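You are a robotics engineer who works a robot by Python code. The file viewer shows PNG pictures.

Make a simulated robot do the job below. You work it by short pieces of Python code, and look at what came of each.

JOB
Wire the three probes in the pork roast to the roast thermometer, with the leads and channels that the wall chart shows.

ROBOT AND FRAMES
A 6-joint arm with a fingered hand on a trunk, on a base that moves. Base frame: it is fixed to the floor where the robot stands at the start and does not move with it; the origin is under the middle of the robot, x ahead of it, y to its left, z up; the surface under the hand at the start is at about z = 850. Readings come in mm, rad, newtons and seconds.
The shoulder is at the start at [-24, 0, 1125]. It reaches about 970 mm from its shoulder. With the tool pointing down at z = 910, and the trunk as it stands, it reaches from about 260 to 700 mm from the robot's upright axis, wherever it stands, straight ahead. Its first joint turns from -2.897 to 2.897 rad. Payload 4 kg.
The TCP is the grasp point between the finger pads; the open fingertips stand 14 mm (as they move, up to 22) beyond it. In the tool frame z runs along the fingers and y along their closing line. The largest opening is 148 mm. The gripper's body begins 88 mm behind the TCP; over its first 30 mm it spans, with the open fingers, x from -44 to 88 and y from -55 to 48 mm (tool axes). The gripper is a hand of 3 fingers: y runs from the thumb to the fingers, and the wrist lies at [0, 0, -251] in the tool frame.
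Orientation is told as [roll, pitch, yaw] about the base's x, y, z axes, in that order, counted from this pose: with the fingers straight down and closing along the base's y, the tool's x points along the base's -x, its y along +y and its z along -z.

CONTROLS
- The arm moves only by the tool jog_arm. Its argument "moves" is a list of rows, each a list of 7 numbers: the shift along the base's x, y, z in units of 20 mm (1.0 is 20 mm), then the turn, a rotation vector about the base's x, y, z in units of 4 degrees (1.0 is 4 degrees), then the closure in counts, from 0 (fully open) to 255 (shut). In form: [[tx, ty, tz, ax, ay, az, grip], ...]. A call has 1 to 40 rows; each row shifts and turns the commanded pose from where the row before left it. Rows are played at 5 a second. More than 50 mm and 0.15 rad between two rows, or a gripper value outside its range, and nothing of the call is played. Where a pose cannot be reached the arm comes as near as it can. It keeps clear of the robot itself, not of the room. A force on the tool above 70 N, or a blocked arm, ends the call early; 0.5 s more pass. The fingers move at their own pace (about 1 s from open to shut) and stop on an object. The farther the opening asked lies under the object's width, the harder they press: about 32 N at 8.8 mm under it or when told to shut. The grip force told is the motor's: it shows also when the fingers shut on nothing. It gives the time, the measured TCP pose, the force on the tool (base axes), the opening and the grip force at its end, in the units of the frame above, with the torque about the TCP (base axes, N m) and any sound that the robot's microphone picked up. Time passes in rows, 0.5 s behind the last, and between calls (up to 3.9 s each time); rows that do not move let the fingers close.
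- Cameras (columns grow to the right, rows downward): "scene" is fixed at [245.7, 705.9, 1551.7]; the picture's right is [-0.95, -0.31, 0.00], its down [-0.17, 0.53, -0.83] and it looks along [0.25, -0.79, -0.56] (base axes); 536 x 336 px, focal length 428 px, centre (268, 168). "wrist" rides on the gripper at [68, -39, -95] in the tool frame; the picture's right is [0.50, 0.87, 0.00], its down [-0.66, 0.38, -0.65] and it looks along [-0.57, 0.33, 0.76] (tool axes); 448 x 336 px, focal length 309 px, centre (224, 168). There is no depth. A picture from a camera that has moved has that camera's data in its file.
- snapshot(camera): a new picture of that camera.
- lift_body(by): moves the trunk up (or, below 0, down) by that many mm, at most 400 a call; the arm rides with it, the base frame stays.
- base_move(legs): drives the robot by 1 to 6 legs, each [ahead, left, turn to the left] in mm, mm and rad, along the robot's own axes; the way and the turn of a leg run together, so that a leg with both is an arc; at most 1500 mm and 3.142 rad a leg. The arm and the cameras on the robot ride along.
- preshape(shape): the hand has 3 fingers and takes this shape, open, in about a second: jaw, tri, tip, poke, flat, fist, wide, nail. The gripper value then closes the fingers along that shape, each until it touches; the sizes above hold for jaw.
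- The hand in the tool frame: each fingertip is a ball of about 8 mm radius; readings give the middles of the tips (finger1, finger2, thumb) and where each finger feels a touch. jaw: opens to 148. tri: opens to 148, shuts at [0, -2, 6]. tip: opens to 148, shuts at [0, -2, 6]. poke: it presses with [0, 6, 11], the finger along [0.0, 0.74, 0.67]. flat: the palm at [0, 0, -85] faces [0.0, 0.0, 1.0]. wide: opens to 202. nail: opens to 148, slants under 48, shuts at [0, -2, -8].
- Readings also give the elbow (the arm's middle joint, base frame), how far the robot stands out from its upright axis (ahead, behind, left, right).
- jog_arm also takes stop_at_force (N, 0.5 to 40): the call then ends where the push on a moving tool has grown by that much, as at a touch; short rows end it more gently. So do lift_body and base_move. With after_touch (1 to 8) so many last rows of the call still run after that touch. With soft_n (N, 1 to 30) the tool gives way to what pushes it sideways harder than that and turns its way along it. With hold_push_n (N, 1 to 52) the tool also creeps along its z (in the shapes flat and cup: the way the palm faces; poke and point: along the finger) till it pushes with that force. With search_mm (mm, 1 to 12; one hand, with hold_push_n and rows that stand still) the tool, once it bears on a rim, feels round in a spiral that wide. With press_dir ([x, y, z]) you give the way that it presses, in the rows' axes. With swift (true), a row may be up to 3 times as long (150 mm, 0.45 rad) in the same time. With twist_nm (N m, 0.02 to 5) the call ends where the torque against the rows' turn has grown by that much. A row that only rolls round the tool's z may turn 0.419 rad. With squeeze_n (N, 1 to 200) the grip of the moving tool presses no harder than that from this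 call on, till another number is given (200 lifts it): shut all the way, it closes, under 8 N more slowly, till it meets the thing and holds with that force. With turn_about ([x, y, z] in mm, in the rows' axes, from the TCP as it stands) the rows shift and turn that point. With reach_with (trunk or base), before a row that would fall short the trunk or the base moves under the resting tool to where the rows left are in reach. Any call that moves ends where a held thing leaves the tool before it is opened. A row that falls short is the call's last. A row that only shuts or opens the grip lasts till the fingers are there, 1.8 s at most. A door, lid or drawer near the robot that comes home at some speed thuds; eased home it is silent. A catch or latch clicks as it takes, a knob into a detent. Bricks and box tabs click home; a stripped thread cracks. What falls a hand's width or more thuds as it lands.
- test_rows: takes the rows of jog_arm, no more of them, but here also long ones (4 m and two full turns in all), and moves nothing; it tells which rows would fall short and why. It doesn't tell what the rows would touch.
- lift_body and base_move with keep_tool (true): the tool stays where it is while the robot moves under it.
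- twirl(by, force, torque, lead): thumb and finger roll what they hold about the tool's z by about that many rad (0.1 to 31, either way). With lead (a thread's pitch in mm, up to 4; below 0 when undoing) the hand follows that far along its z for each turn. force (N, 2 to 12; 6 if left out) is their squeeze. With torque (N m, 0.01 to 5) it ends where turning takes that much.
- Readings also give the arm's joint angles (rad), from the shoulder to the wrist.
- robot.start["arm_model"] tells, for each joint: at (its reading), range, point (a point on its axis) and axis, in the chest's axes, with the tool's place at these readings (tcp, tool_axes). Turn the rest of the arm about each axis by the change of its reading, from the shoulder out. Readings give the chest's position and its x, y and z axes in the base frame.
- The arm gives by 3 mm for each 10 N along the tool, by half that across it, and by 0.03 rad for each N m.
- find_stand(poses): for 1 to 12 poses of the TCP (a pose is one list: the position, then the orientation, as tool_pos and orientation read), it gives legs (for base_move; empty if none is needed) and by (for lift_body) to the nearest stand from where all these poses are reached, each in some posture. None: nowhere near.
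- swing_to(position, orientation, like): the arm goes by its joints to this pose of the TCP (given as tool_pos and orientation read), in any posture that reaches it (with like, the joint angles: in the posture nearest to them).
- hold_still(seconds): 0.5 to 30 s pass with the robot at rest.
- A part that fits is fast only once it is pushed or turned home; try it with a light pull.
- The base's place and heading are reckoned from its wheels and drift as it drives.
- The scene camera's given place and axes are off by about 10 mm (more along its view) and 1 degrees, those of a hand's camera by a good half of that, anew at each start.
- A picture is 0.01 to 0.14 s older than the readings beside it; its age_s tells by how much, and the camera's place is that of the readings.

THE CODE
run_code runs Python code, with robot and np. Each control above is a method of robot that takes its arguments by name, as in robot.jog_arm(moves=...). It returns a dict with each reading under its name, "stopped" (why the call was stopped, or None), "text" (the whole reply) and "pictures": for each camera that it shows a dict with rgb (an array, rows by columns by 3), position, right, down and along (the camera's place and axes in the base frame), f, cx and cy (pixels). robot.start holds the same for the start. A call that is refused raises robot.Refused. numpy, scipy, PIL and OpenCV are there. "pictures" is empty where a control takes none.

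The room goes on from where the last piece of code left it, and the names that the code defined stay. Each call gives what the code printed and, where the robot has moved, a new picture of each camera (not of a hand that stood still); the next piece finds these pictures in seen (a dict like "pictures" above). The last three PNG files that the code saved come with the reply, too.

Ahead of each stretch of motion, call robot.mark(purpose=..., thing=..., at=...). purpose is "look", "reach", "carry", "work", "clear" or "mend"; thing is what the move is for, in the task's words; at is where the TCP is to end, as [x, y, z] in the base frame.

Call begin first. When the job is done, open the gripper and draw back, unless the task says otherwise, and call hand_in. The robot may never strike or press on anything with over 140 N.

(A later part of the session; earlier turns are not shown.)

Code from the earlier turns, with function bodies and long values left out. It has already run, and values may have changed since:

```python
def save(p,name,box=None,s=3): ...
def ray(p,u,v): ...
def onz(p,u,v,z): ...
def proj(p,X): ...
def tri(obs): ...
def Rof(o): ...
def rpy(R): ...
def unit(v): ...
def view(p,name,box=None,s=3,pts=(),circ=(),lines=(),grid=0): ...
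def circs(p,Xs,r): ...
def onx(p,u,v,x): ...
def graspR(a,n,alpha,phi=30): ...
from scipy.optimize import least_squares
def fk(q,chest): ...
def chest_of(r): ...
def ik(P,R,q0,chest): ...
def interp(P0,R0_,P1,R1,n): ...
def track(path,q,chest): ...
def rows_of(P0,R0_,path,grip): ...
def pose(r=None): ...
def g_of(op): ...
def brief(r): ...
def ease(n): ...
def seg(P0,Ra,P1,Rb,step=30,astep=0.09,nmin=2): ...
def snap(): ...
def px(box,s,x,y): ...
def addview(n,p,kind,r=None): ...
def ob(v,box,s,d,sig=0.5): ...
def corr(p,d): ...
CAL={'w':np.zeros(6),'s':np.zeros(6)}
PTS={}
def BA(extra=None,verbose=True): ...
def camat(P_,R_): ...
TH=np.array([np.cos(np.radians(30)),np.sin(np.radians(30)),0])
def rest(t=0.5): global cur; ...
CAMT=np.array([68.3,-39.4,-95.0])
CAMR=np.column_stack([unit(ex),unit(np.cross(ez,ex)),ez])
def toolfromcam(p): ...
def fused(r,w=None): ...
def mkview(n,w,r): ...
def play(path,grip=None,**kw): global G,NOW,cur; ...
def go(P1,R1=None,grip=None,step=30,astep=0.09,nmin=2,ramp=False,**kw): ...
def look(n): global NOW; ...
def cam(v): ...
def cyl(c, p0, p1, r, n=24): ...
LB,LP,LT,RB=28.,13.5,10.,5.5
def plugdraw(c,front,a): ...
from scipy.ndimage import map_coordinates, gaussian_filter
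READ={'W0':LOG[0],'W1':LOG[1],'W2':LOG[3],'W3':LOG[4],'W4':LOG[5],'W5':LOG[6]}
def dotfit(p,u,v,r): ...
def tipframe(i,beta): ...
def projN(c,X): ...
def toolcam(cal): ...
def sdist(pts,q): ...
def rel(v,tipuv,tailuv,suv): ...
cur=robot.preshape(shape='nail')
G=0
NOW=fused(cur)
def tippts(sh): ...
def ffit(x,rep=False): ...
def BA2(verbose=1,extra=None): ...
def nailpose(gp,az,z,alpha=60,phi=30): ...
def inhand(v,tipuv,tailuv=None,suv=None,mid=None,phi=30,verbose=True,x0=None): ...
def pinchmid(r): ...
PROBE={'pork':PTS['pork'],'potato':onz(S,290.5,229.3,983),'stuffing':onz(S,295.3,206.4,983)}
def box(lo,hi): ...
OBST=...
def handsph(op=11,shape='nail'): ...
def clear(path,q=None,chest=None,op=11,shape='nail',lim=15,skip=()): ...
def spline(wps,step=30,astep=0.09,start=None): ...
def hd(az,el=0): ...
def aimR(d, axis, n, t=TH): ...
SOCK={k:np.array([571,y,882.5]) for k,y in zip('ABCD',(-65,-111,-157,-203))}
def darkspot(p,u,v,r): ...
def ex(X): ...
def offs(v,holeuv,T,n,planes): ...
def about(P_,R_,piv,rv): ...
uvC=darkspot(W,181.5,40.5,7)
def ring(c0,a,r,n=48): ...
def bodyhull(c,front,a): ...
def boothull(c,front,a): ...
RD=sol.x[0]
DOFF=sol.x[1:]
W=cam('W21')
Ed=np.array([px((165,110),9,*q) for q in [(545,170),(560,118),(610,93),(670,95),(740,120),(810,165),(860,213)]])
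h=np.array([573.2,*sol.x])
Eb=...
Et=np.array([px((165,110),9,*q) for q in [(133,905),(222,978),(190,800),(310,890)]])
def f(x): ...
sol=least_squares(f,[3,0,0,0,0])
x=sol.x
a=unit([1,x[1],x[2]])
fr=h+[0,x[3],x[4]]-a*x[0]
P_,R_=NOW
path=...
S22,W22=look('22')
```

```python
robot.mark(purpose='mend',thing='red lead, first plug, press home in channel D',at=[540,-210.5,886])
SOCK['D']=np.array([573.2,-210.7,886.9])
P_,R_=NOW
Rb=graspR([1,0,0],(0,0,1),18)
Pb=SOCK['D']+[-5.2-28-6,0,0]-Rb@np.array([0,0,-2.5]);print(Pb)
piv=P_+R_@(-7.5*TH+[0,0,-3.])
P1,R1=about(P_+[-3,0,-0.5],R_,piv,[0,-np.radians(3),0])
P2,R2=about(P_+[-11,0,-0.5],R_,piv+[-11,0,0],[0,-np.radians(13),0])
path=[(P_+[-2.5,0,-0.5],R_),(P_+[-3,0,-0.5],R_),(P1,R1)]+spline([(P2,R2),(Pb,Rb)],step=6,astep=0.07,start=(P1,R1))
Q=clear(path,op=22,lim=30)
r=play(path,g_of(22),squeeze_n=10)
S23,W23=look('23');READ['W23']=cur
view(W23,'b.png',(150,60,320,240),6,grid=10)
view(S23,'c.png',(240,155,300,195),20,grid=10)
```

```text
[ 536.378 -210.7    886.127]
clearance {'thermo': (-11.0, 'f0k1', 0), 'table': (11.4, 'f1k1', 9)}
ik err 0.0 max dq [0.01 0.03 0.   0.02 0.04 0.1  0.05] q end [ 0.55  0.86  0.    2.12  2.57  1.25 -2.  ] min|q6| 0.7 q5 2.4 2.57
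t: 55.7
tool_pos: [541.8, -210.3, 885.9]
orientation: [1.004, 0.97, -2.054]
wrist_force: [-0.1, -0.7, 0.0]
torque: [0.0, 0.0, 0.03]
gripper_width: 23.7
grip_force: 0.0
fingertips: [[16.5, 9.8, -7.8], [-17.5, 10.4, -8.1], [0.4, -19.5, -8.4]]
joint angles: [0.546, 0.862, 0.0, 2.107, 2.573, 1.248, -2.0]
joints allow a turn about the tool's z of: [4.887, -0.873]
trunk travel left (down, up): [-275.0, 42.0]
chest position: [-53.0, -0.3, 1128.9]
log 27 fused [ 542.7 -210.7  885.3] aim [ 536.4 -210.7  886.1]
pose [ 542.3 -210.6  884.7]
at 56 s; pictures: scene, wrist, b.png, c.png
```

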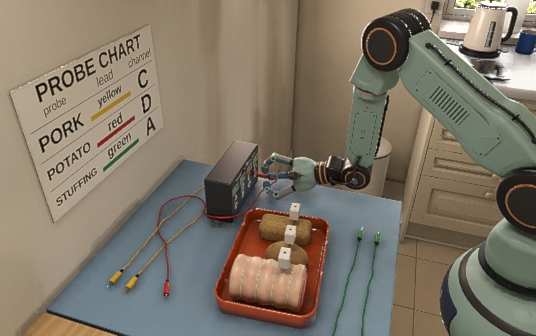

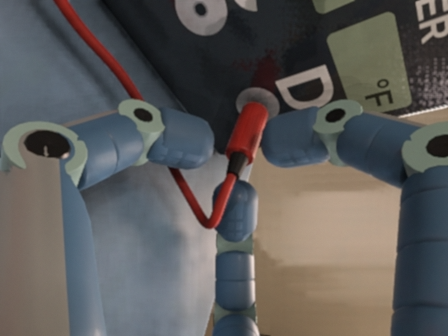

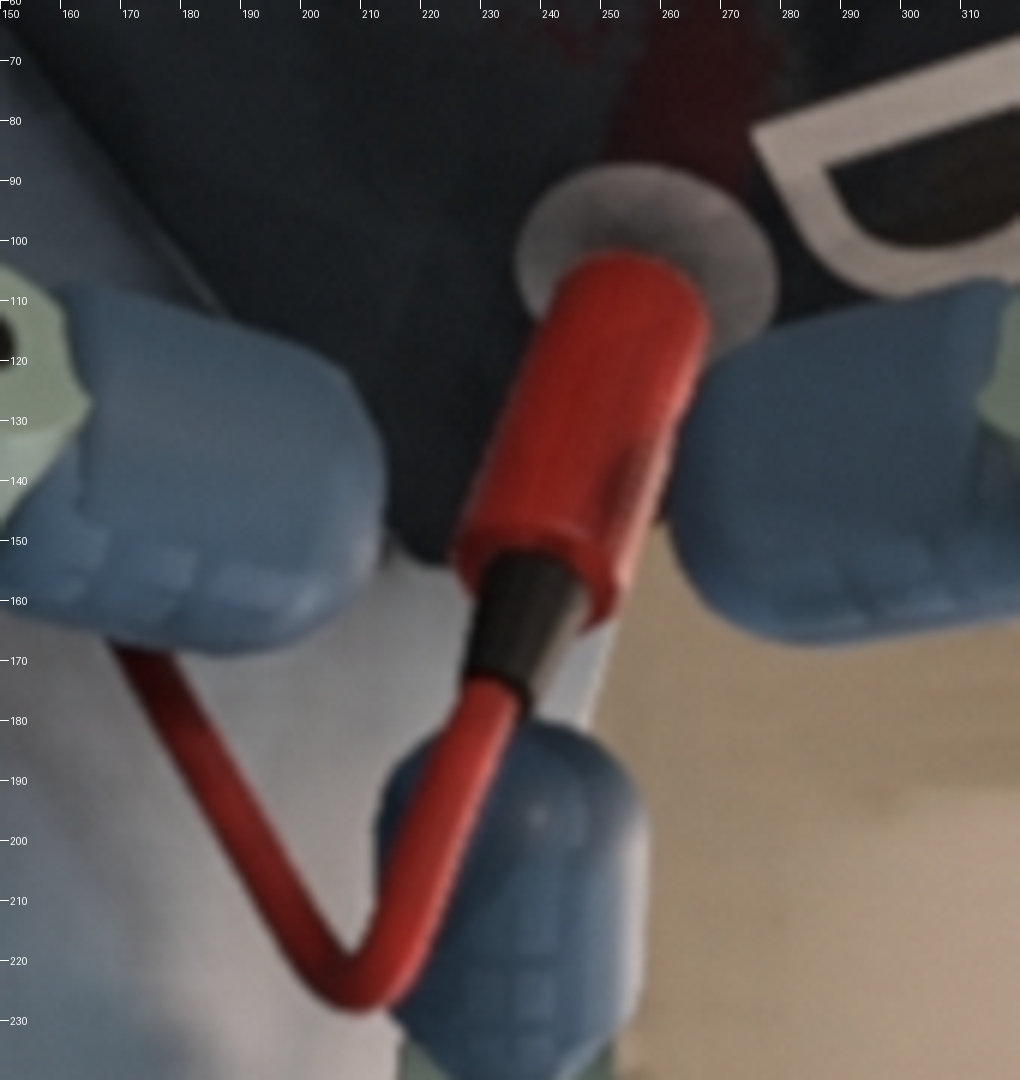

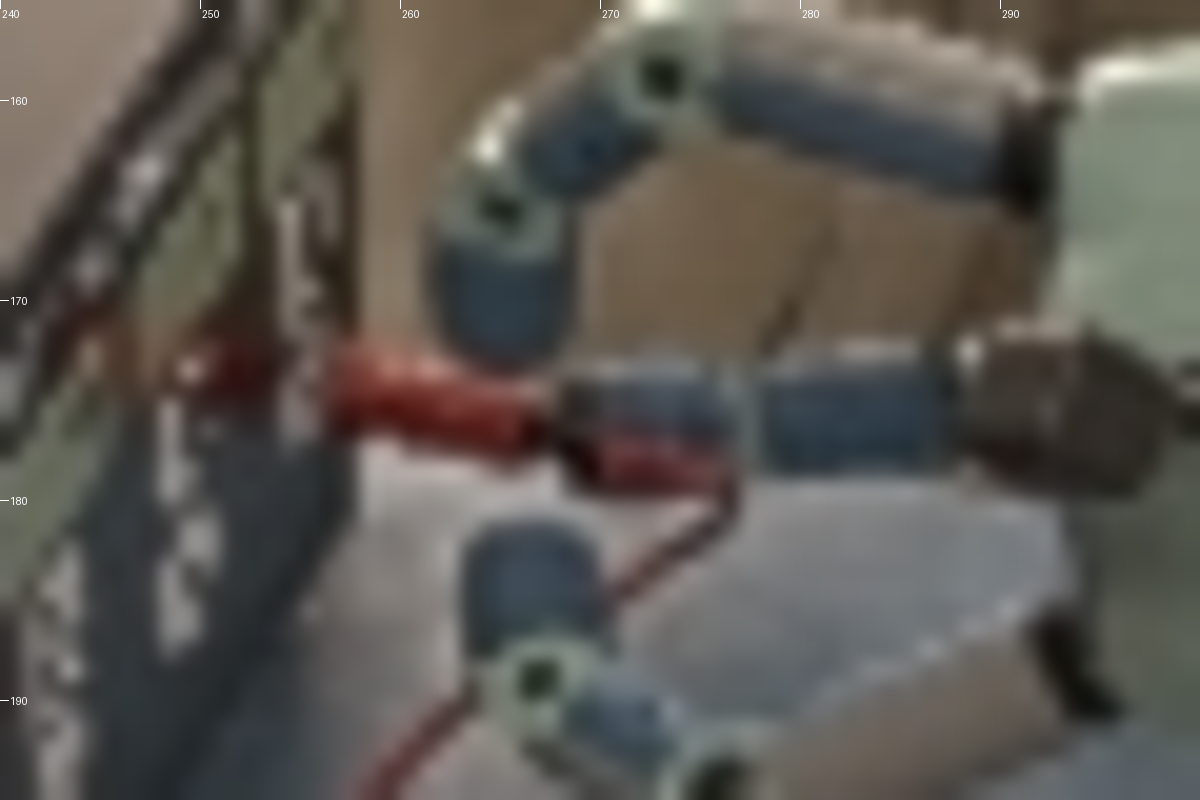

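```python
def refine(p,pts,cen=None,rng=1.6):
    # snap outline points to the strongest colour edge along the local normal
    im=gaussian_filter(p['rgb'].astype(float),(0.5,0.5,0));out=[]
    gy,gx=np.gradient(im,axis=(0,1))
    for u,v in pts:
        G_=np.array([[map_coordinates(g[...,c],[[v-.5],[u-.5]],order=1)[0] for g in (gx,gy)] for c in range(3)])
        n=np.linalg.svd(G_)[2][0];s=np.linspace(-rng,rng,33)
        pr=np.array([map_coordinates(im[...,c],[v-.5+s*n[1],u-.5+s*n[0]],order=3) for c in range(3)])
        k=np.argmax(np.linalg.norm(np.diff(pr,axis=1),axis=0));t=(s[k]+s[k+1])/2;out.append((u+t*n[0],v+t*n[1]))
    return np.array(out)
def seatfit(W,h0,n,Ed,Eb,Et=None,rd=None,fitR=False):
    global RB
    n=unit(n);u=unit(np.cross(n,[0.3,0.2,0.5]));v=np.cross(n,u)
    if rd is not None:
        sol=least_squares(lambda x:sdist(projN(W,ring(h0+u*x[0]+v*x[1],n,rd)),Ed),[0,0]);h=h0+u*sol.x[0]+v*sol.x[1];print('disc centre',h,sol.fun.round(1))
    else: h=h0
    def f(x):
        a=unit(n+u*x[1]+v*x[2]);fr=h+u*x[3]+v*x[4]-a*x[0];rb=x[5] if fitR else RB
        r=[sdist(projN(W,np.r_[ring(fr,a,rb),ring(fr-a*LB,a,rb)]),Eb)/0.4,x[3:5]/0.3,x[1:3]/0.05,[(x[5]-RB)/1]]
        if Et is not None: r.append((proj(W,fr-a*(LB+LT-0.3))-Et)/0.8)
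        return np.concatenate(r)
    sol=least_squares(f,[3,0,0,0,0,RB]);x=sol.x;a=unit(n+u*x[1]+v*x[2]);fr=h+u*x[3]+v*x[4]-a*x[0]
    print('gap',x[0].round(2),'axis',a,'R',x[5].round(2),'res',sol.fun.round(1));return fr,a
W=cam('W23');B=((150,60),6)
Ed=refine(W,[px(*B,*q) for q in [(517,270),(522,225),(560,182),(630,163),(700,175),(755,215),(777,270),(770,310)]])
Eb=refine(W,[px(*B,*q) for q in [(580,265),(620,251),(660,258),(695,290),(710,335),(545,320),(510,405),(475,495),(456,560),(660,490),(635,570),(605,622)]])
fr,a=seatfit(W,SOCK['D'],[1,0,0],Ed,Eb,np.array(px(*B,497,700)),RD,True)
view(W,'a.png',(190,70,300,200),8,grid=10,lines=plugdraw(W,fr,a))
view(cam('S23'),'c.png',(240,155,300,195),20,grid=10,lines=plugdraw(cam('S23'),fr,a))
```

```text
disc centre [ 573.2   -210.023  887.768] [-0.6 -0.7 -0.1  0.2  0.1  0.  -0.4 -0.8]
gap 4.27 axis [ 1.    -0.012  0.021] R 6.07 res [-1.6  0.   0.5  0.1 -0.2  0.7  0.9  0.7 -0.7  1.1  0.5 -2.1 -0.1  0.
  0.4 -0.3  0.6 -0.7 -2.4]
at 56 s; pictures: a.png, c.png
```

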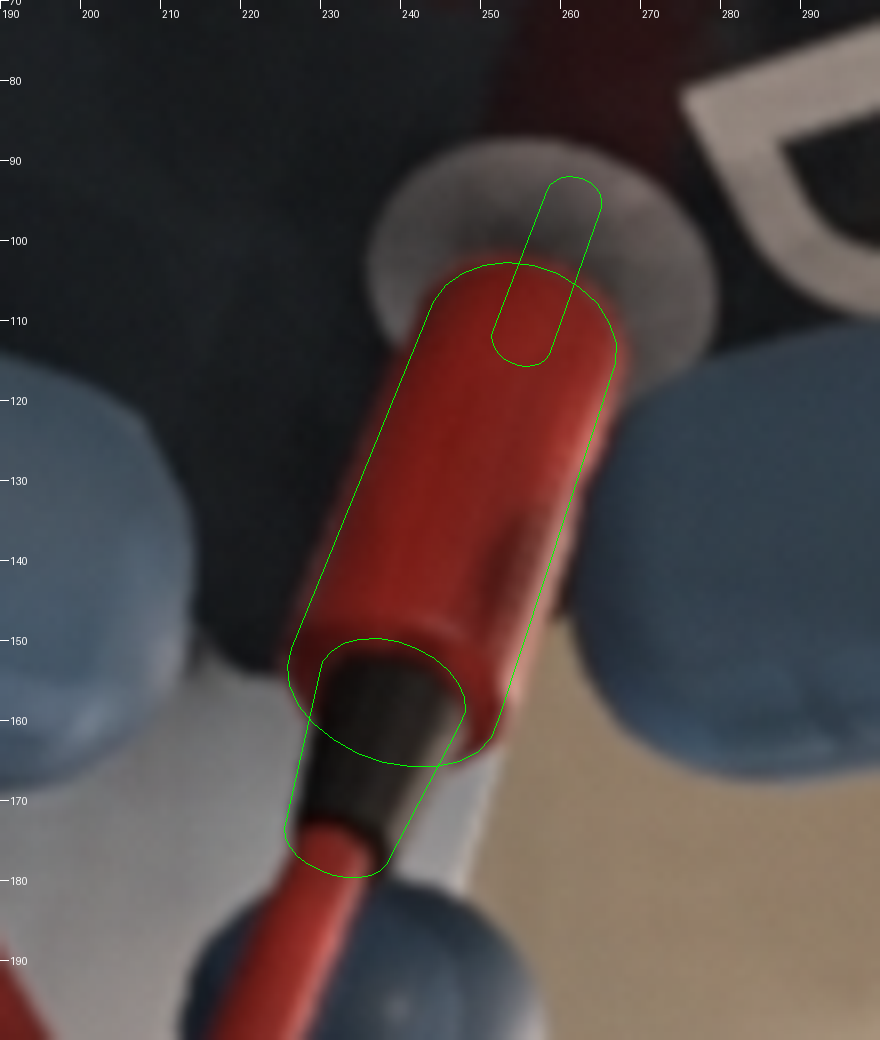

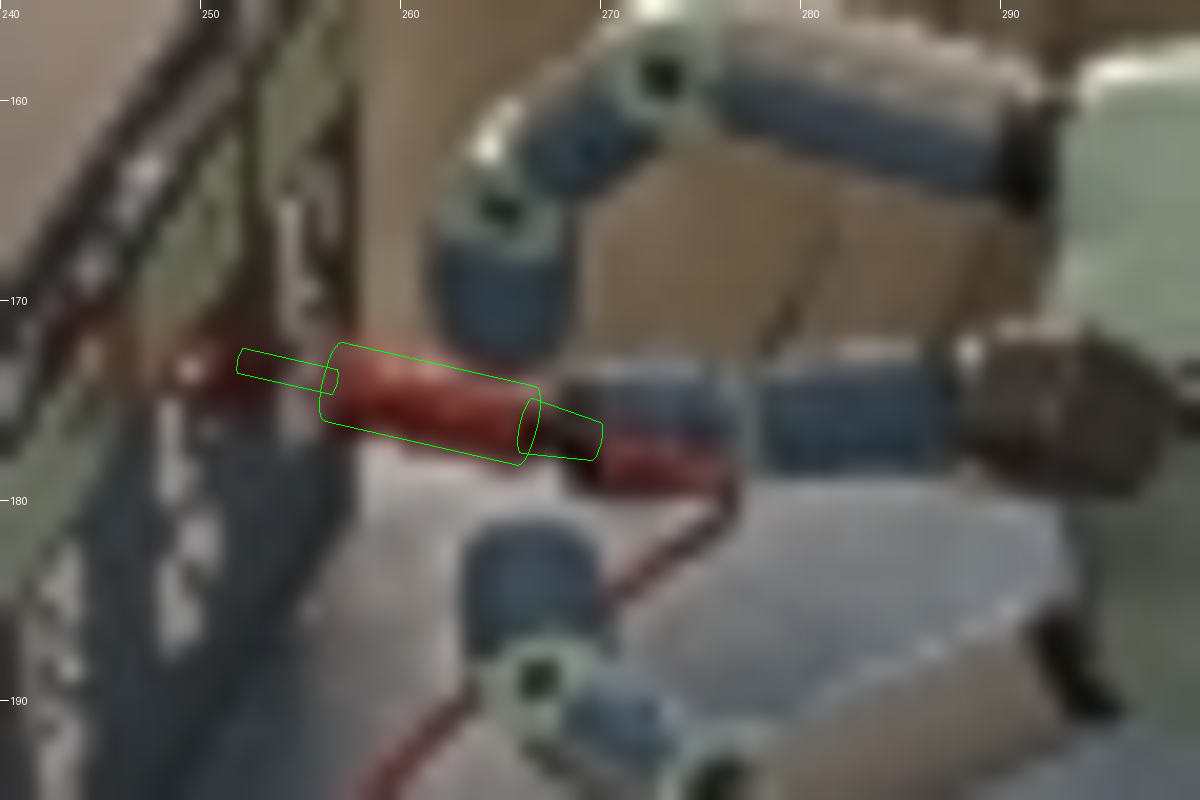

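```python
RB=6.0
P_,R_=NOW
Pb=np.array([536.5,-209.8,886.3])
path=seg(P_,R_,Pb,R_,nmin=3)+[(Pb,R_)]*6
r=play(path,[G]*3+[255]*6,squeeze_n=12)
S24,W24=look('24');READ['W24']=cur
view(W24,'b.png',(150,60,320,240),6,grid=10)
view(S24,'c.png',(240,155,300,195),20,grid=10)
```

```text
t: 58.5
tool_pos: [537.2, -210.8, 887.0]
orientation: [1.016, 0.972, -2.044]
wrist_force: [1.2, 0.8, 2.1]
mean force: [0.07, -0.19, 2.01]
torque: [0.02, -0.09, 0.02]
gripper_width: 3.9
grip_force: 11.7
fingertips: [[9.6, 5.3, -9.1], [-6.6, 6.1, -7.4], [0.3, -8.3, -8.6]]
touch: [[5.7, 1.9, -2.2], [-2.1, 1.0, -8.2], [0.1, -4.4, -9.5]]
joint angles: [0.552, 0.864, 0.0, 2.121, 2.571, 1.269, -2.009]
joints allow a turn about the tool's z of: [4.887, -0.873]
trunk travel left (down, up): [-275.0, 42.0]
chest position: [-53.2, -0.3, 1128.9]
log 28 fused [ 537.7 -210.8  886.1] aim [ 536.5 -209.8  886.3]
pose [ 537.7 -210.9  885.7]
at 59 s; pictures: scene, wrist, b.png, c.png
```

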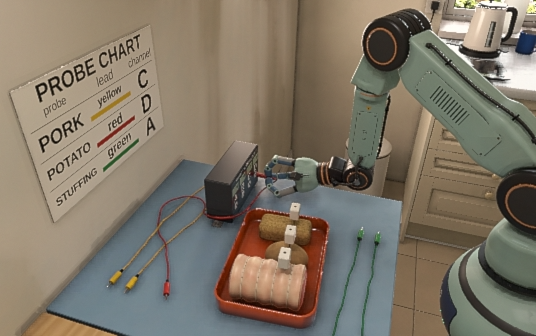

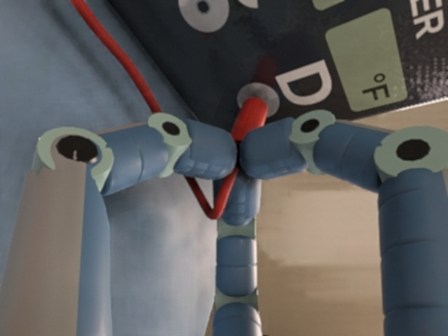

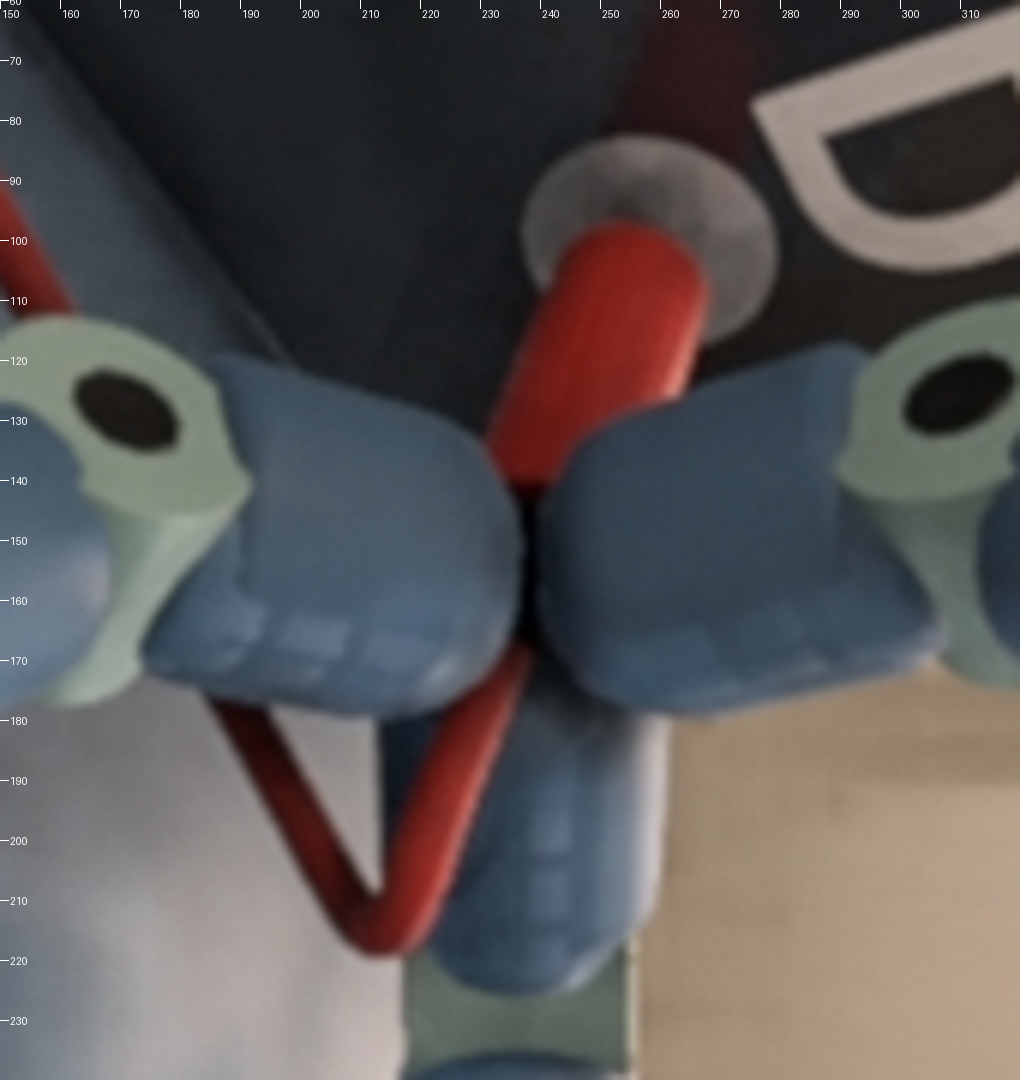

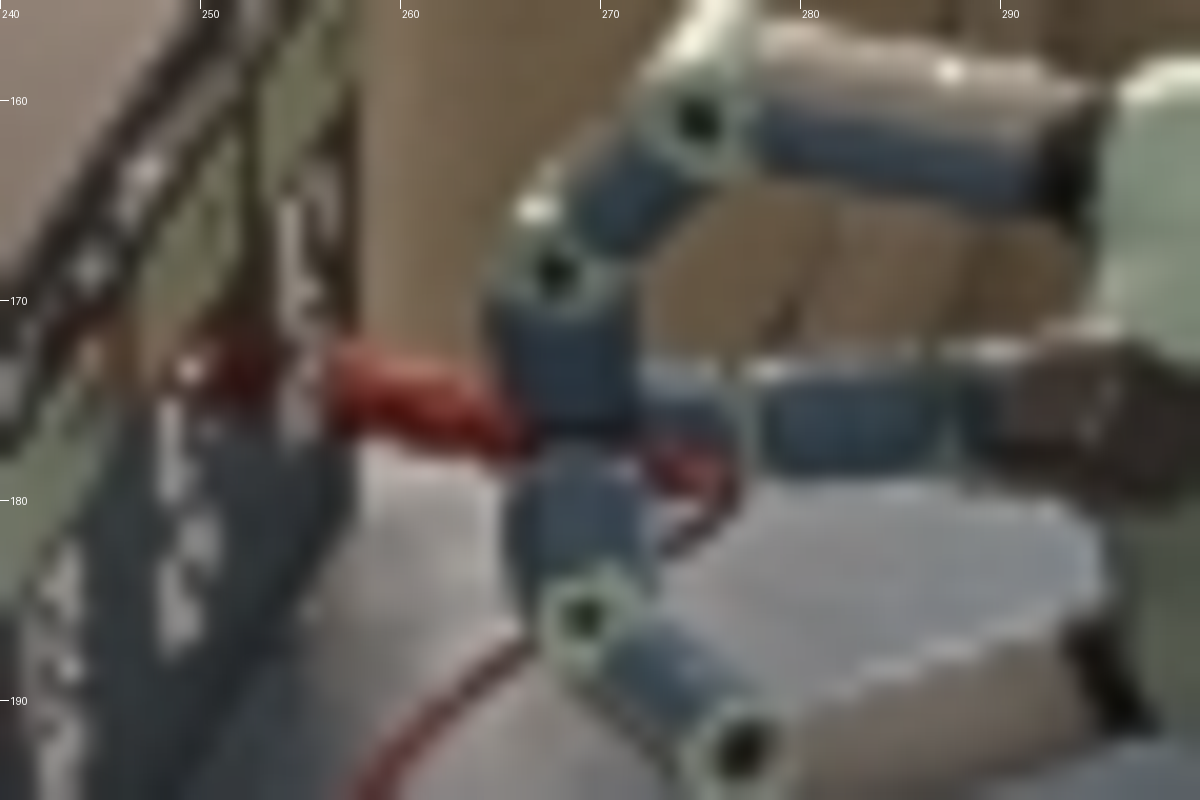

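```python
P_,R_=NOW
path=[(P_+[x,0,min(x*0.3,0.6)],R_) for x in np.arange(1.0,16.1,1.0)]
r=play(path,255,stop_at_force=24,squeeze_n=20)
S25,W25=look('25');READ['W25']=cur
view(W25,'b.png',(150,60,320,240),6,grid=10)
view(S25,'c.png',(240,155,300,195),20,grid=10)
```

```text
t: 62.0
tool_pos: [544.4, -210.4, 887.1]
orientation: [1.012, 0.973, -2.052]
wrist_force: [-20.9, 0.3, 3.1]
torque: [0.01, -0.13, 0.02]
gripper_width: 6.0
grip_force: 20.3
fingertips: [[8.6, 5.3, -10.9], [-6.5, 4.3, -9.1], [0.3, -8.3, -8.6]]
touch: [[5.1, 2.3, -4.2], [-1.7, 0.9, -5.0], [0.2, -4.3, -7.3]]
joint angles: [0.541, 0.862, 0.0, 2.098, 2.578, 1.244, -1.995]
joints allow a turn about the tool's z of: [4.887, -0.873]
trunk travel left (down, up): [-275.0, 42.0]
chest position: [-57.2, 0.1, 1129.9]
heard: snap
log 29 fused [ 544.2 -210.6  887.8] aim [ 553.7 -210.9  886.3]
pose [ 544.2 -210.7  887.7]
at 62 s; pictures: scene, wrist, b.png, c.png
```

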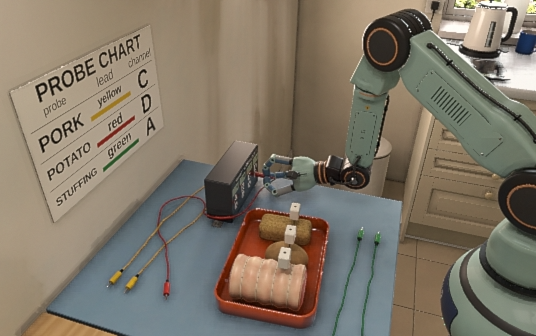

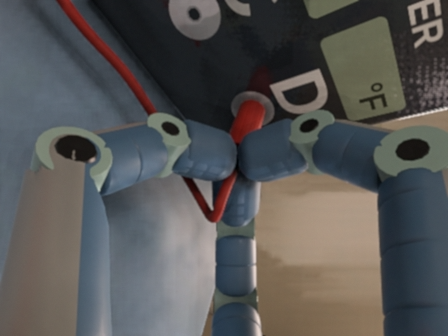

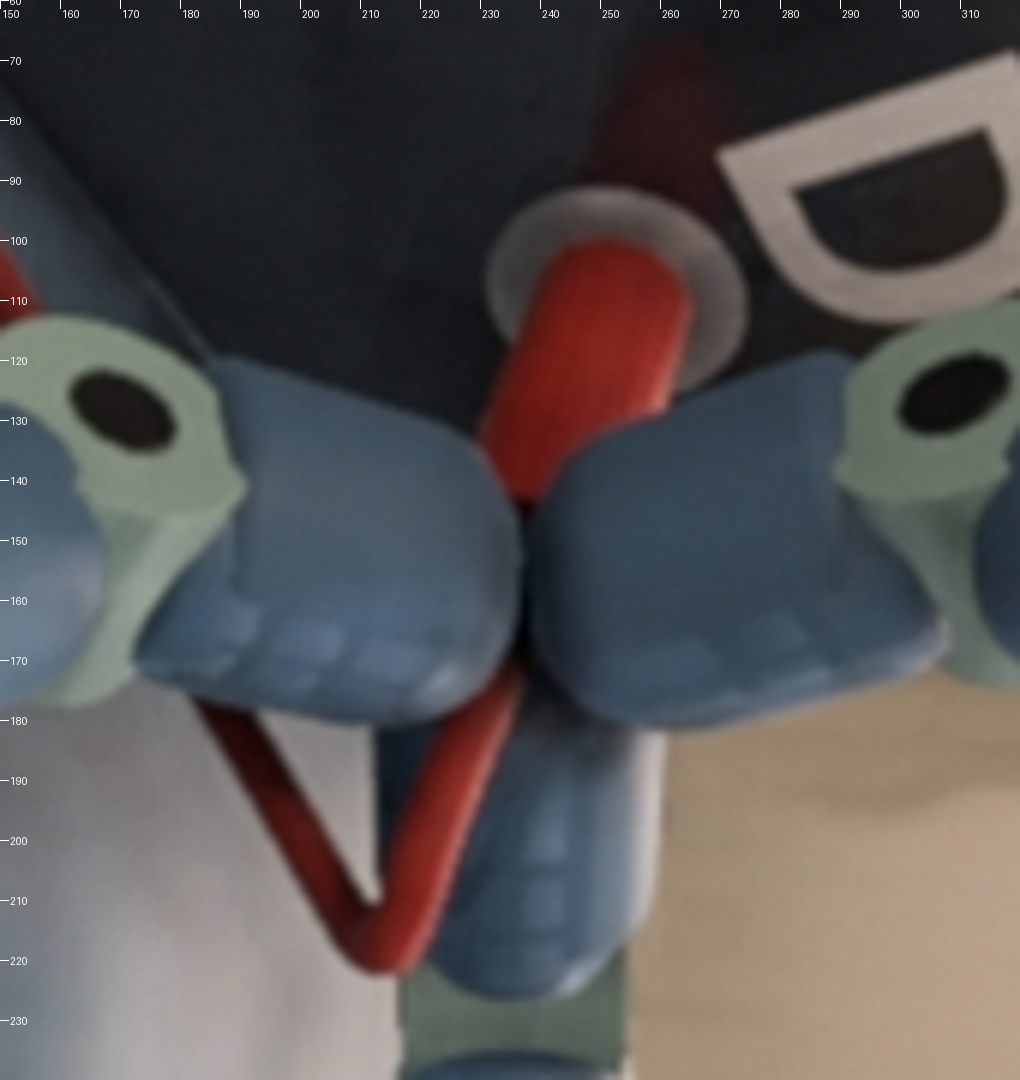

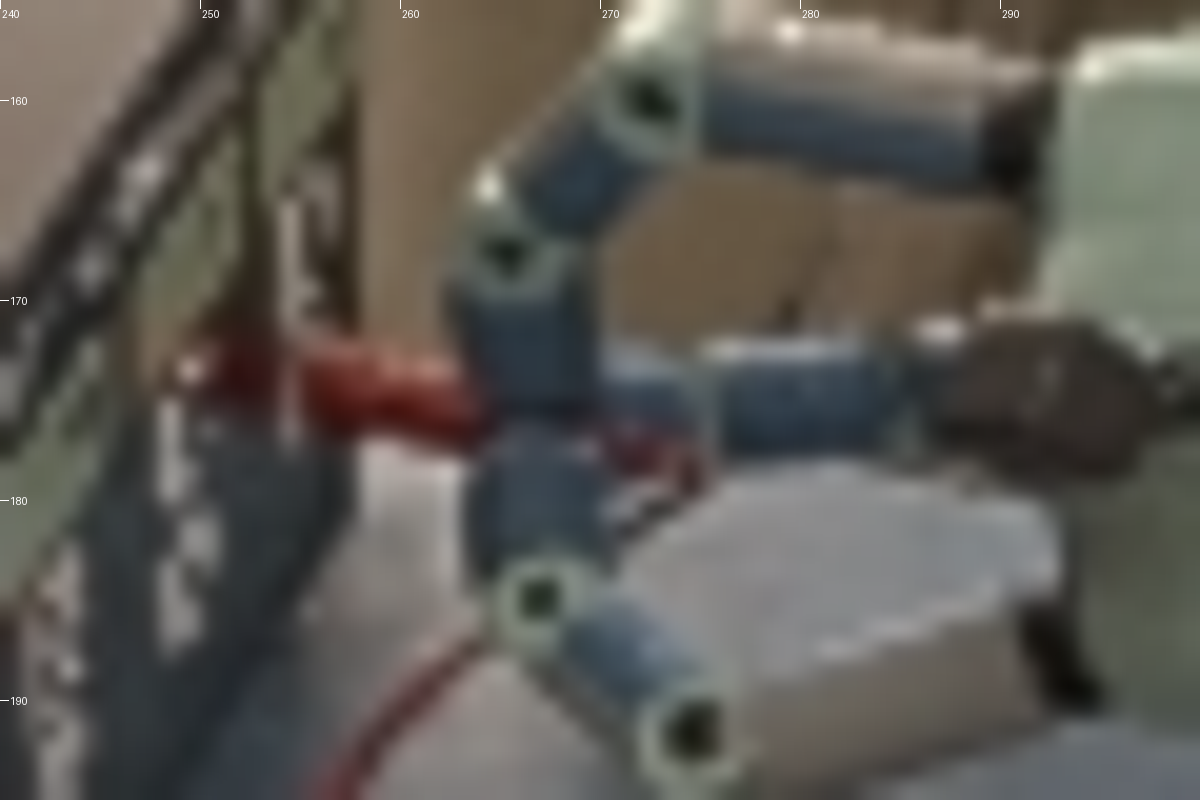

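```python
robot.mark(purpose='work',thing='red lead, light pull at channel D',at=[542,-210.5,887])
P_,R_=NOW
path=[(P_+[-x,0,0],R_) for x in (3,6,9,11,12,12,12)]
r=play(path,255,squeeze_n=10)
S26,W26=look('26');READ['W26']=cur
view(W26,'b.png',(150,60,320,240),6,grid=10)
```

```text
t: 63.5
tool_pos: [541.2, -210.0, 886.4]
orientation: [1.015, 0.974, -2.044]
wrist_force: [0.5, -0.9, 3.0]
mean force: [0.06, -0.69, 3.23]
torque: [-0.02, -0.04, -0.01]
gripper_width: 3.8
grip_force: 10.4
fingertips: [[9.1, 6.4, -9.2], [-7.1, 5.0, -8.3], [0.3, -8.3, -8.6]]
touch: [[5.9, 2.1, -2.3], [-1.8, 0.8, -7.8], [0.1, -3.4, -8.9]]
joint angles: [0.545, 0.86, 0.0, 2.11, 2.574, 1.258, -2.004]
joints allow a turn about the tool's z of: [4.887, -0.873]
trunk travel left (down, up): [-275.0, 42.0]
chest position: [-54.7, 0.4, 1129.6]
log 30 fused [ 541.7 -209.7  887.4] aim [ 532.2 -210.7  887.7]
pose [ 541.6 -210.1  887.6]
at 64 s; pictures: scene, wrist, b.png
```

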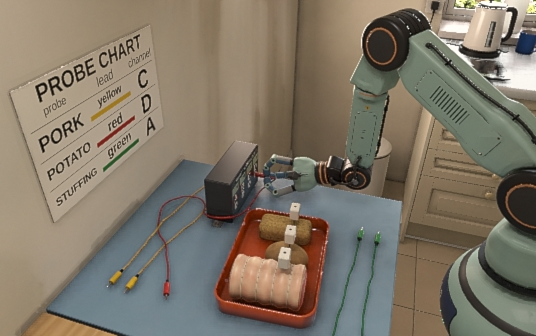

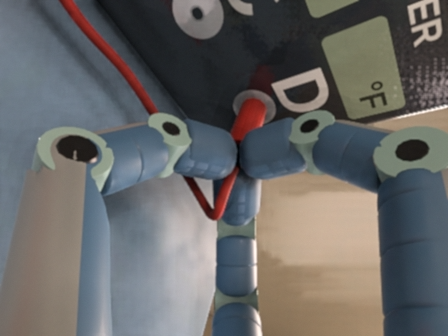

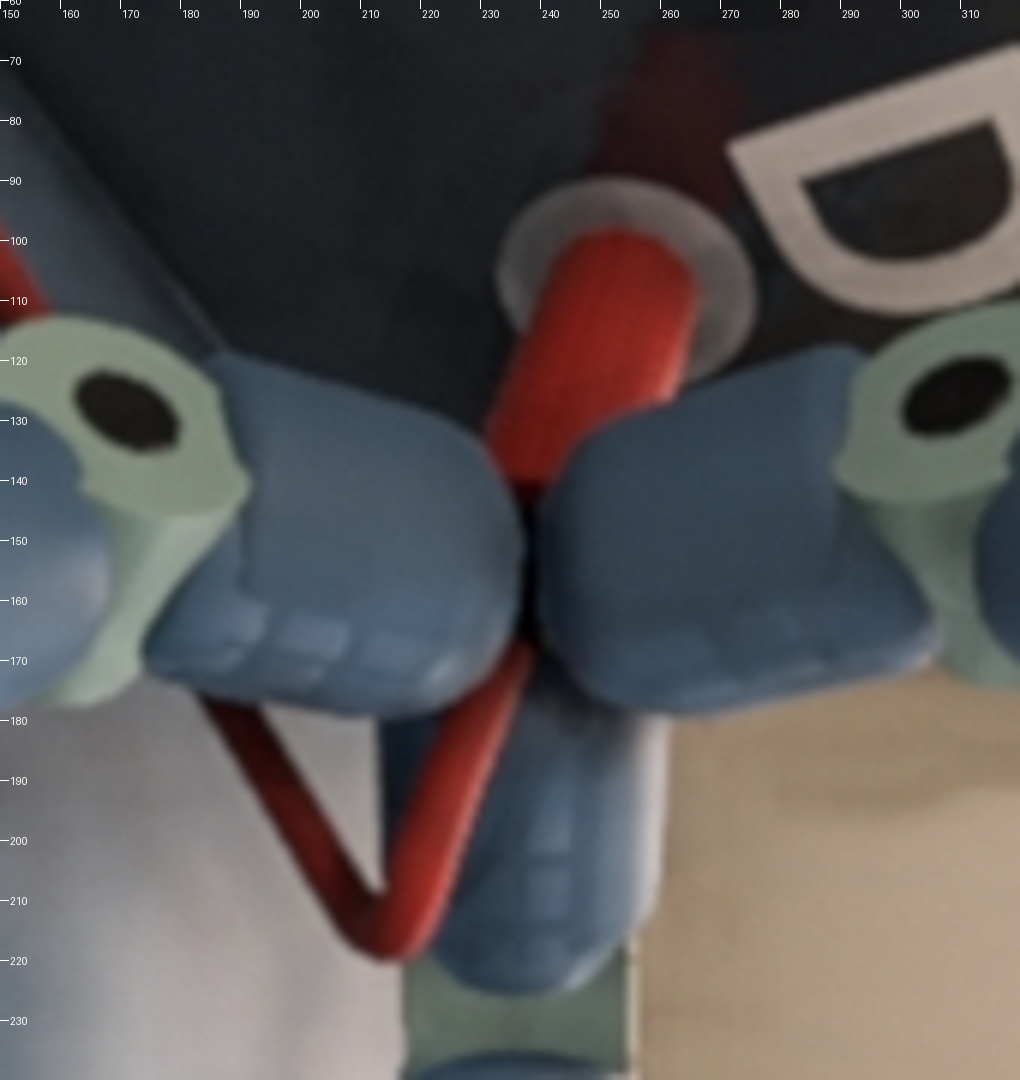

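```python
P_,R_=NOW
path=[(P_+[-x,0,0.4],R_) for x in (1.2,2.2,2.2,2.2)]
r=play(path,255)
S27,W27=look('27');READ['W27']=cur
view(W27,'b.png',(210,70,300,150),9,grid=10)
# where the other plugs lie now
S=S27
view(S,'c.png',(95,175,260,310),8,grid=10)
```

```text
t: 64.4
tool_pos: [542.0, -209.7, 888.2]
orientation: [1.015, 0.974, -2.044]
wrist_force: [4.2, 0.1, 1.8]
mean force: [4.27, -0.04, 1.81]
torque: [0.02, -0.07, 0.0]
gripper_width: 2.8
grip_force: 10.1
fingertips: [[9.1, 6.4, -9.2], [-7.1, 5.0, -8.3], [-0.6, -8.4, -8.0]]
touch: [[5.0, 2.4, -0.2], [-1.5, 1.4, -7.9], [0.3, -4.2, -7.9]]
joint angles: [0.546, 0.859, 0.0, 2.115, 2.573, 1.26, -2.004]
joints allow a turn about the tool's z of: [4.887, -0.873]
trunk travel left (down, up): [-275.0, 42.0]
chest position: [-54.2, 0.4, 1129.6]
log 31 fused [ 541.5 -209.2  888. ] aim [ 539.4 -210.1  888. ]
pose [ 541.5 -209.7  888. ]
at 64 s; pictures: scene, wrist, b.png, c.png
```

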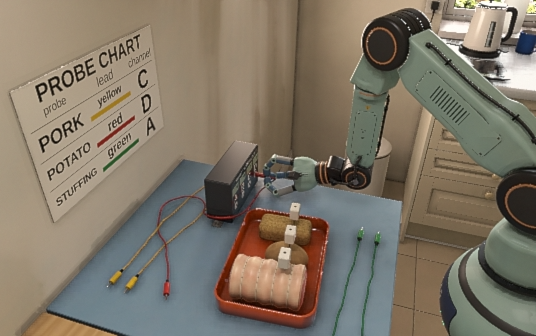

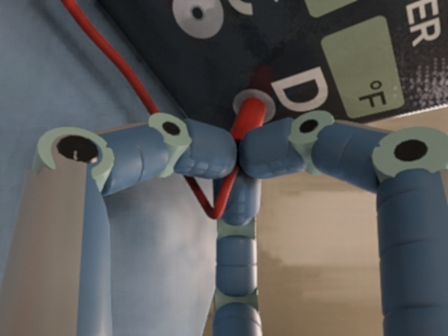

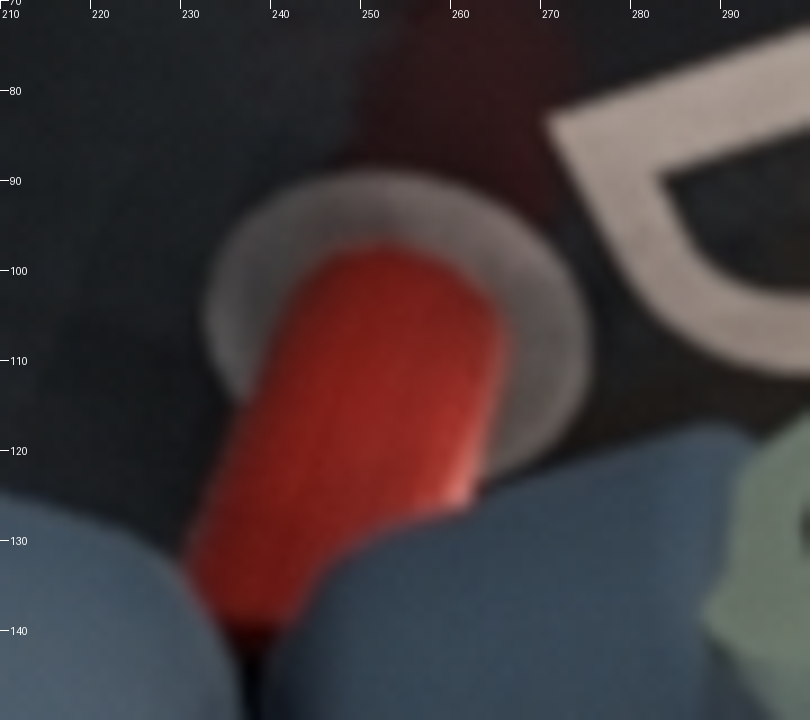

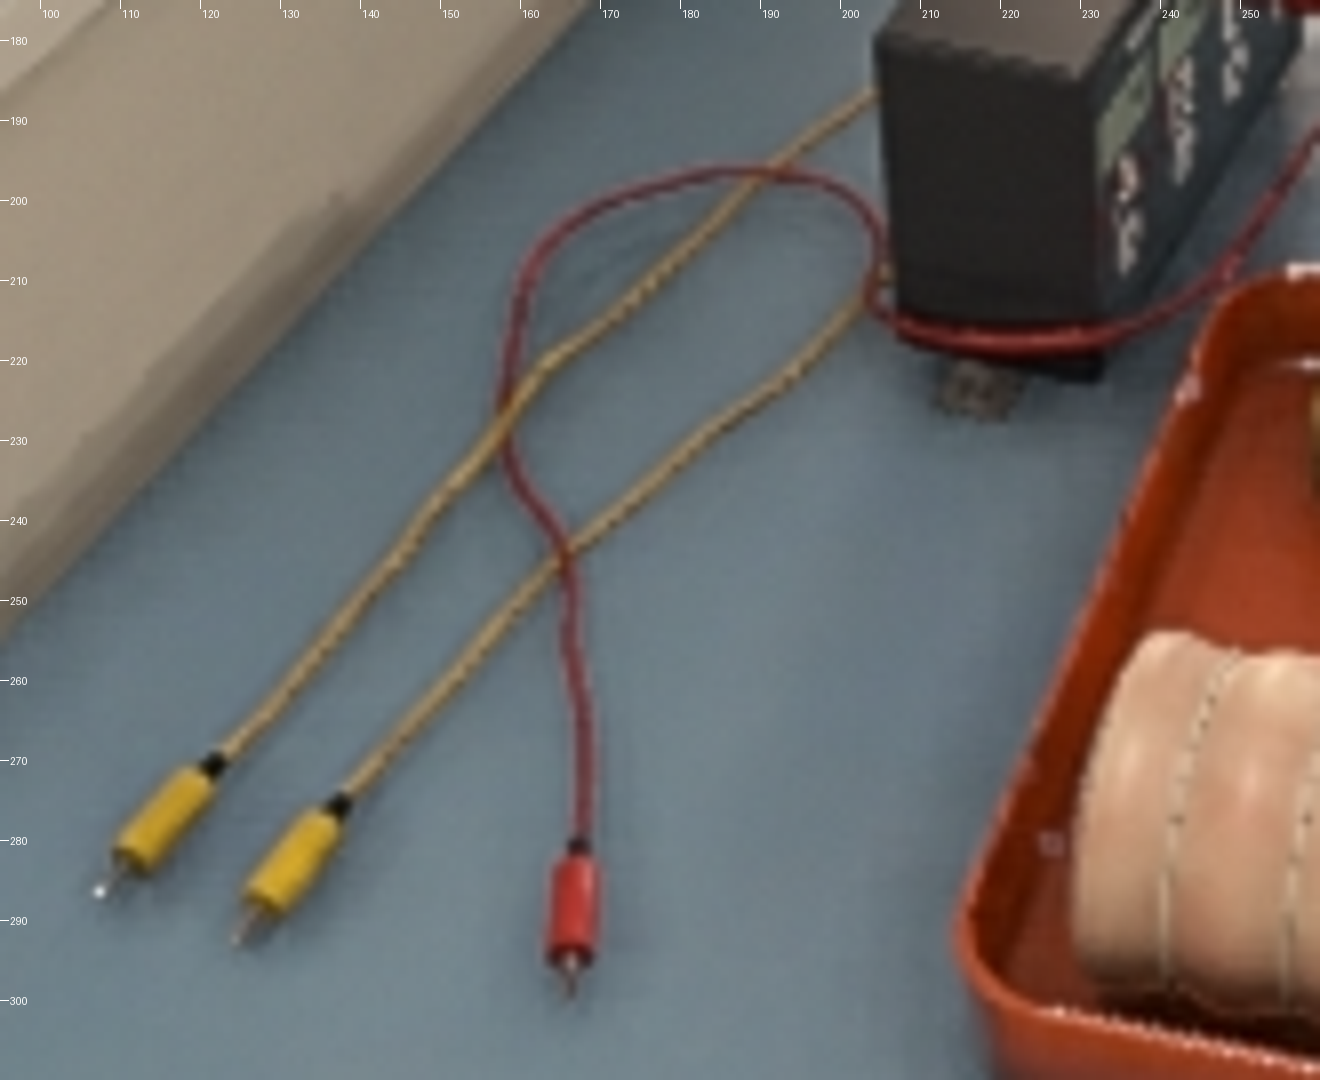

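```python
S=cam('S27')
tail=onz(S,*px((95,175),8,579,840),855.5);tip=onz(S,*px((95,175),8,570,993),855.5);a=unit(tip-tail);AZP=np.arctan2(a[1],a[0]);print(tail,tip,np.degrees(AZP),np.linalg.norm(tip-tail))
print([onz(S,*px((95,175),8,*q),855.5) for q in [(222,757),(99,891),(348,797),(236,938)]],PTS['y1tail'],PTS['y1tip'],PTS['y2tail'],PTS['y2tip'])
PROBE['stuffing']=PTS['stuffing'];PROBE['pork']=PTS['pork'];PROBE['potato']=onz(S,290.57,229.47,960)
for k,p in PROBE.items(): OBST['p_'+k]=box(p-[12,17,60],p+[12,17,0 if k!='potato' else 15])
OBST['thermo']=box([573,-235,849],[640,-38,966]);OBST['plugD']=box([535,-217,880],[573,-204,894])
def camat(P_,R_):
    B=R_@CAMR
    return corr(dict(position=P_+R_@CAMT,right=B[:,0],down=B[:,1],along=B[:,2],f=308.6,cx=224.,cy=168.),CAL['w'])
P_,R_=NOW
Pg,Rg=nailpose(tail+a*17,AZP,857)
Ph=Pg+[0,0,28]
wps=[(P_+[-3,0,30],graspR(hd(0),(0,0,1),22)),(np.array([510,-140,985.]),graspR(hd(20),(0,0,1),38)),(np.array([505,-20,1010.]),graspR(hd(55),(0,0,1),52)),(np.array([570,120,960.]),graspR(hd(95),(0,0,1),59)),(Ph,Rg)]
path=spline(wps,step=35,astep=0.11);Q=clear(path,op=30,lim=40)
for k,(Pk,Rk) in enumerate(path):
    c=camat(Pk,Rk)
    if 10<k<26: print(k,Pk.round(),[proj(c,PROBE[n]).round() for n in ('stuffing','potato','pork')])
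```

```text
[629.418 178.41  855.5  ] [606.879 223.045 855.5  ] 116.79231798475757 50.00371021684626
[array([733.747, 183.942, 855.5  ]), array([736.837, 233.532, 855.5  ]), array([694.288, 185.206, 855.5  ]), array([695.077, 235.192, 855.5  ])] [733.274 184.004 854.978] [735.474 234.733 854.896] [695.005 185.437 854.975] [695.246 236.146 855.024]
clearance {'thermo': (20.8, 'f0k1', 1), 'tray': (37.0, 'f2k1', 23), 'pork': (35.6, 'f2k1', 19), 'table': (26.2, 'f1k1', 25), 'plugD': (5.2, 'f1k0', 0)}
ik err 0.0 max dq [0.05 0.09 0.   0.15 0.18 0.09 0.12] q end [-0.13  1.15  0.    0.67  0.48  1.4  -1.  ] min|q6| 0.74 q5 0.48 2.56
11 [ 505.  -51. 1008.] [array([-36.,  79.]), array([-130., -283.]), array([ -465., -1570.])]
12 [ 505.  -30. 1010.] [array([-28., 105.]), array([ -72., -207.]), array([ -191., -1064.])]
13 [ 506.   -9. 1010.] [array([-35., 128.]), array([ -41., -154.]), array([ -57., -809.])]
14 [ 511.   12. 1006.] [array([-68., 145.]), array([ -44., -126.]), array([  -2., -703.])]
15 [ 519.   32. 1001.] [array([-131.,  156.]), array([ -80., -123.]), array([   7., -689.])]
16 [531.  53. 993.] [array([-234.,  157.]), array([-152., -147.]), array([ -19., -760.])]
17 [543.  73. 984.] [array([-405.,  143.]), array([-276., -214.]), array([ -89., -953.])]
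18 [555.  93. 974.] [array([-706.,  100.]), array([-500., -357.]), array([ -239., -1402.])]
19 [566. 112. 964.] [array([-1353.,   -17.]), array([-976., -694.]), array([ -650., -2686.])]
20 [576. 130. 954.] [array([-3844.,  -506.]), array([-2739., -2006.]), array([ -6640., -22079.])]
21 [585. 148. 940.] [array([6864., 1609.]), array([5284., 4060.]), array([1127., 3203.])]
22 [595. 163. 925.] [array([2059.,  667.]), array([1546., 1257.]), array([ 601., 1540.])]
23 [603. 178. 910.] [array([1308.,  526.]), array([984., 847.]), array([ 445., 1070.])]
24 [611. 190. 897.] [array([1011.,  474.]), array([763., 693.]), array([371., 863.])]
25 [618. 201. 885.] [array([859., 451.]), array([650., 619.]), array([330., 756.])]
at 64 s; pictures: none, as the robot has not moved
```

```python
robot.mark(purpose='clear',thing='red lead, channel D',at=[538,-210,918])
P_,R_=NOW
s0=(P_+[0.5,0,2.5],R_)
pre=[(P_+[1.5,0,0],R_),(P_+[1.5,0,0.3],R_),s0]
wps=[(P_+[-4,0,32],graspR(hd(0),(0,0,1),22)),(np.array([510,-140,985.]),graspR(hd(20),(0,0,1),38)),(np.array([515,-20,1008.]),graspR(hd(55),(0,0,1),52)),(np.array([575,120,958.]),graspR(hd(95),(0,0,1),59)),(Ph,Rg)]
path=spline(wps,step=35,astep=0.11,start=s0)
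Q=clear(pre+path,op=30,lim=40)
r=play(pre+path[:4],g_of(32))
robot.mark(purpose='reach',thing='red lead, second plug',at=list(Pg))
NOW=path[3]
r=play(path[4:],g_of(24))
S28,W28=look('28');READ['W28']=cur
view(W28,'b.png',(130,60,330,240),6,grid=10,pts=[proj(W28,tail),proj(W28,tip)])
view(S28,'c.png',(95,130,345,320),5,grid=10)
```

```text
clearance {'thermo': (20.0, 'f0k1', 1), 'tray': (38.0, 'f2k1', 26), 'pork': (38.8, 'f2k1', 22), 'table': (11.1, 'f2k1', 0), 'plugD': (3.7, 'f1k0', 1)}
ik err 0.0 max dq [0.05 0.08 0.   0.14 0.18 0.09 0.12] q end [-0.13  1.15  0.    0.67  0.48  1.4  -1.  ] min|q6| 0.74 q5 0.48 2.57
t: 66.3
tool_pos: [525.0, -195.4, 950.6]
orientation: [0.742, 0.859, -2.195]
wrist_force: [0.8, -0.3, 0.1]
torque: [0.03, 0.0, -0.01]
gripper_width: 31.7
grip_force: 0.1
fingertips: [[20.3, 11.9, -9.0], [-21.2, 12.9, -7.8], [0.1, -23.3, -9.3]]
joint angles: [0.562, 0.562, 0.0, 2.199, 2.377, 0.906, -1.829]
joints allow a turn about the tool's z of: [4.712, -1.047]
trunk travel left (down, up): [-275.0, 42.0]
chest position: [-54.6, 0.4, 1129.6]
log 32 fused [ 524.8 -195.5  950.5] aim [ 526.4 -196.3  950.3]
t: 71.1
tool_pos: [615.4, 200.3, 884.3]
orientation: [0.278, 0.446, -0.519]
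wrist_force: [0.1, 0.6, -0.6]
torque: [0.01, 0.04, 0.03]
gripper_width: 23.5
grip_force: 0.0
fingertips: [[16.7, 10.0, -8.3], [-16.8, 10.3, -7.7], [-0.3, -20.2, -7.8]]
joint angles: [-0.129, 1.134, 0.0, 0.703, 0.48, 1.382, -1.002]
joints allow a turn about the tool's z of: [4.014, -1.92]
trunk travel left (down, up): [-275.0, 42.0]
chest position: [-54.6, 0.4, 1129.6]
log 33 fused [615.4 200.9 884.9] aim [618.  201.1 885. ]
pose [615.1 201.2 884.9]
at 71 s; pictures: scene, wrist, b.png, c.png
```

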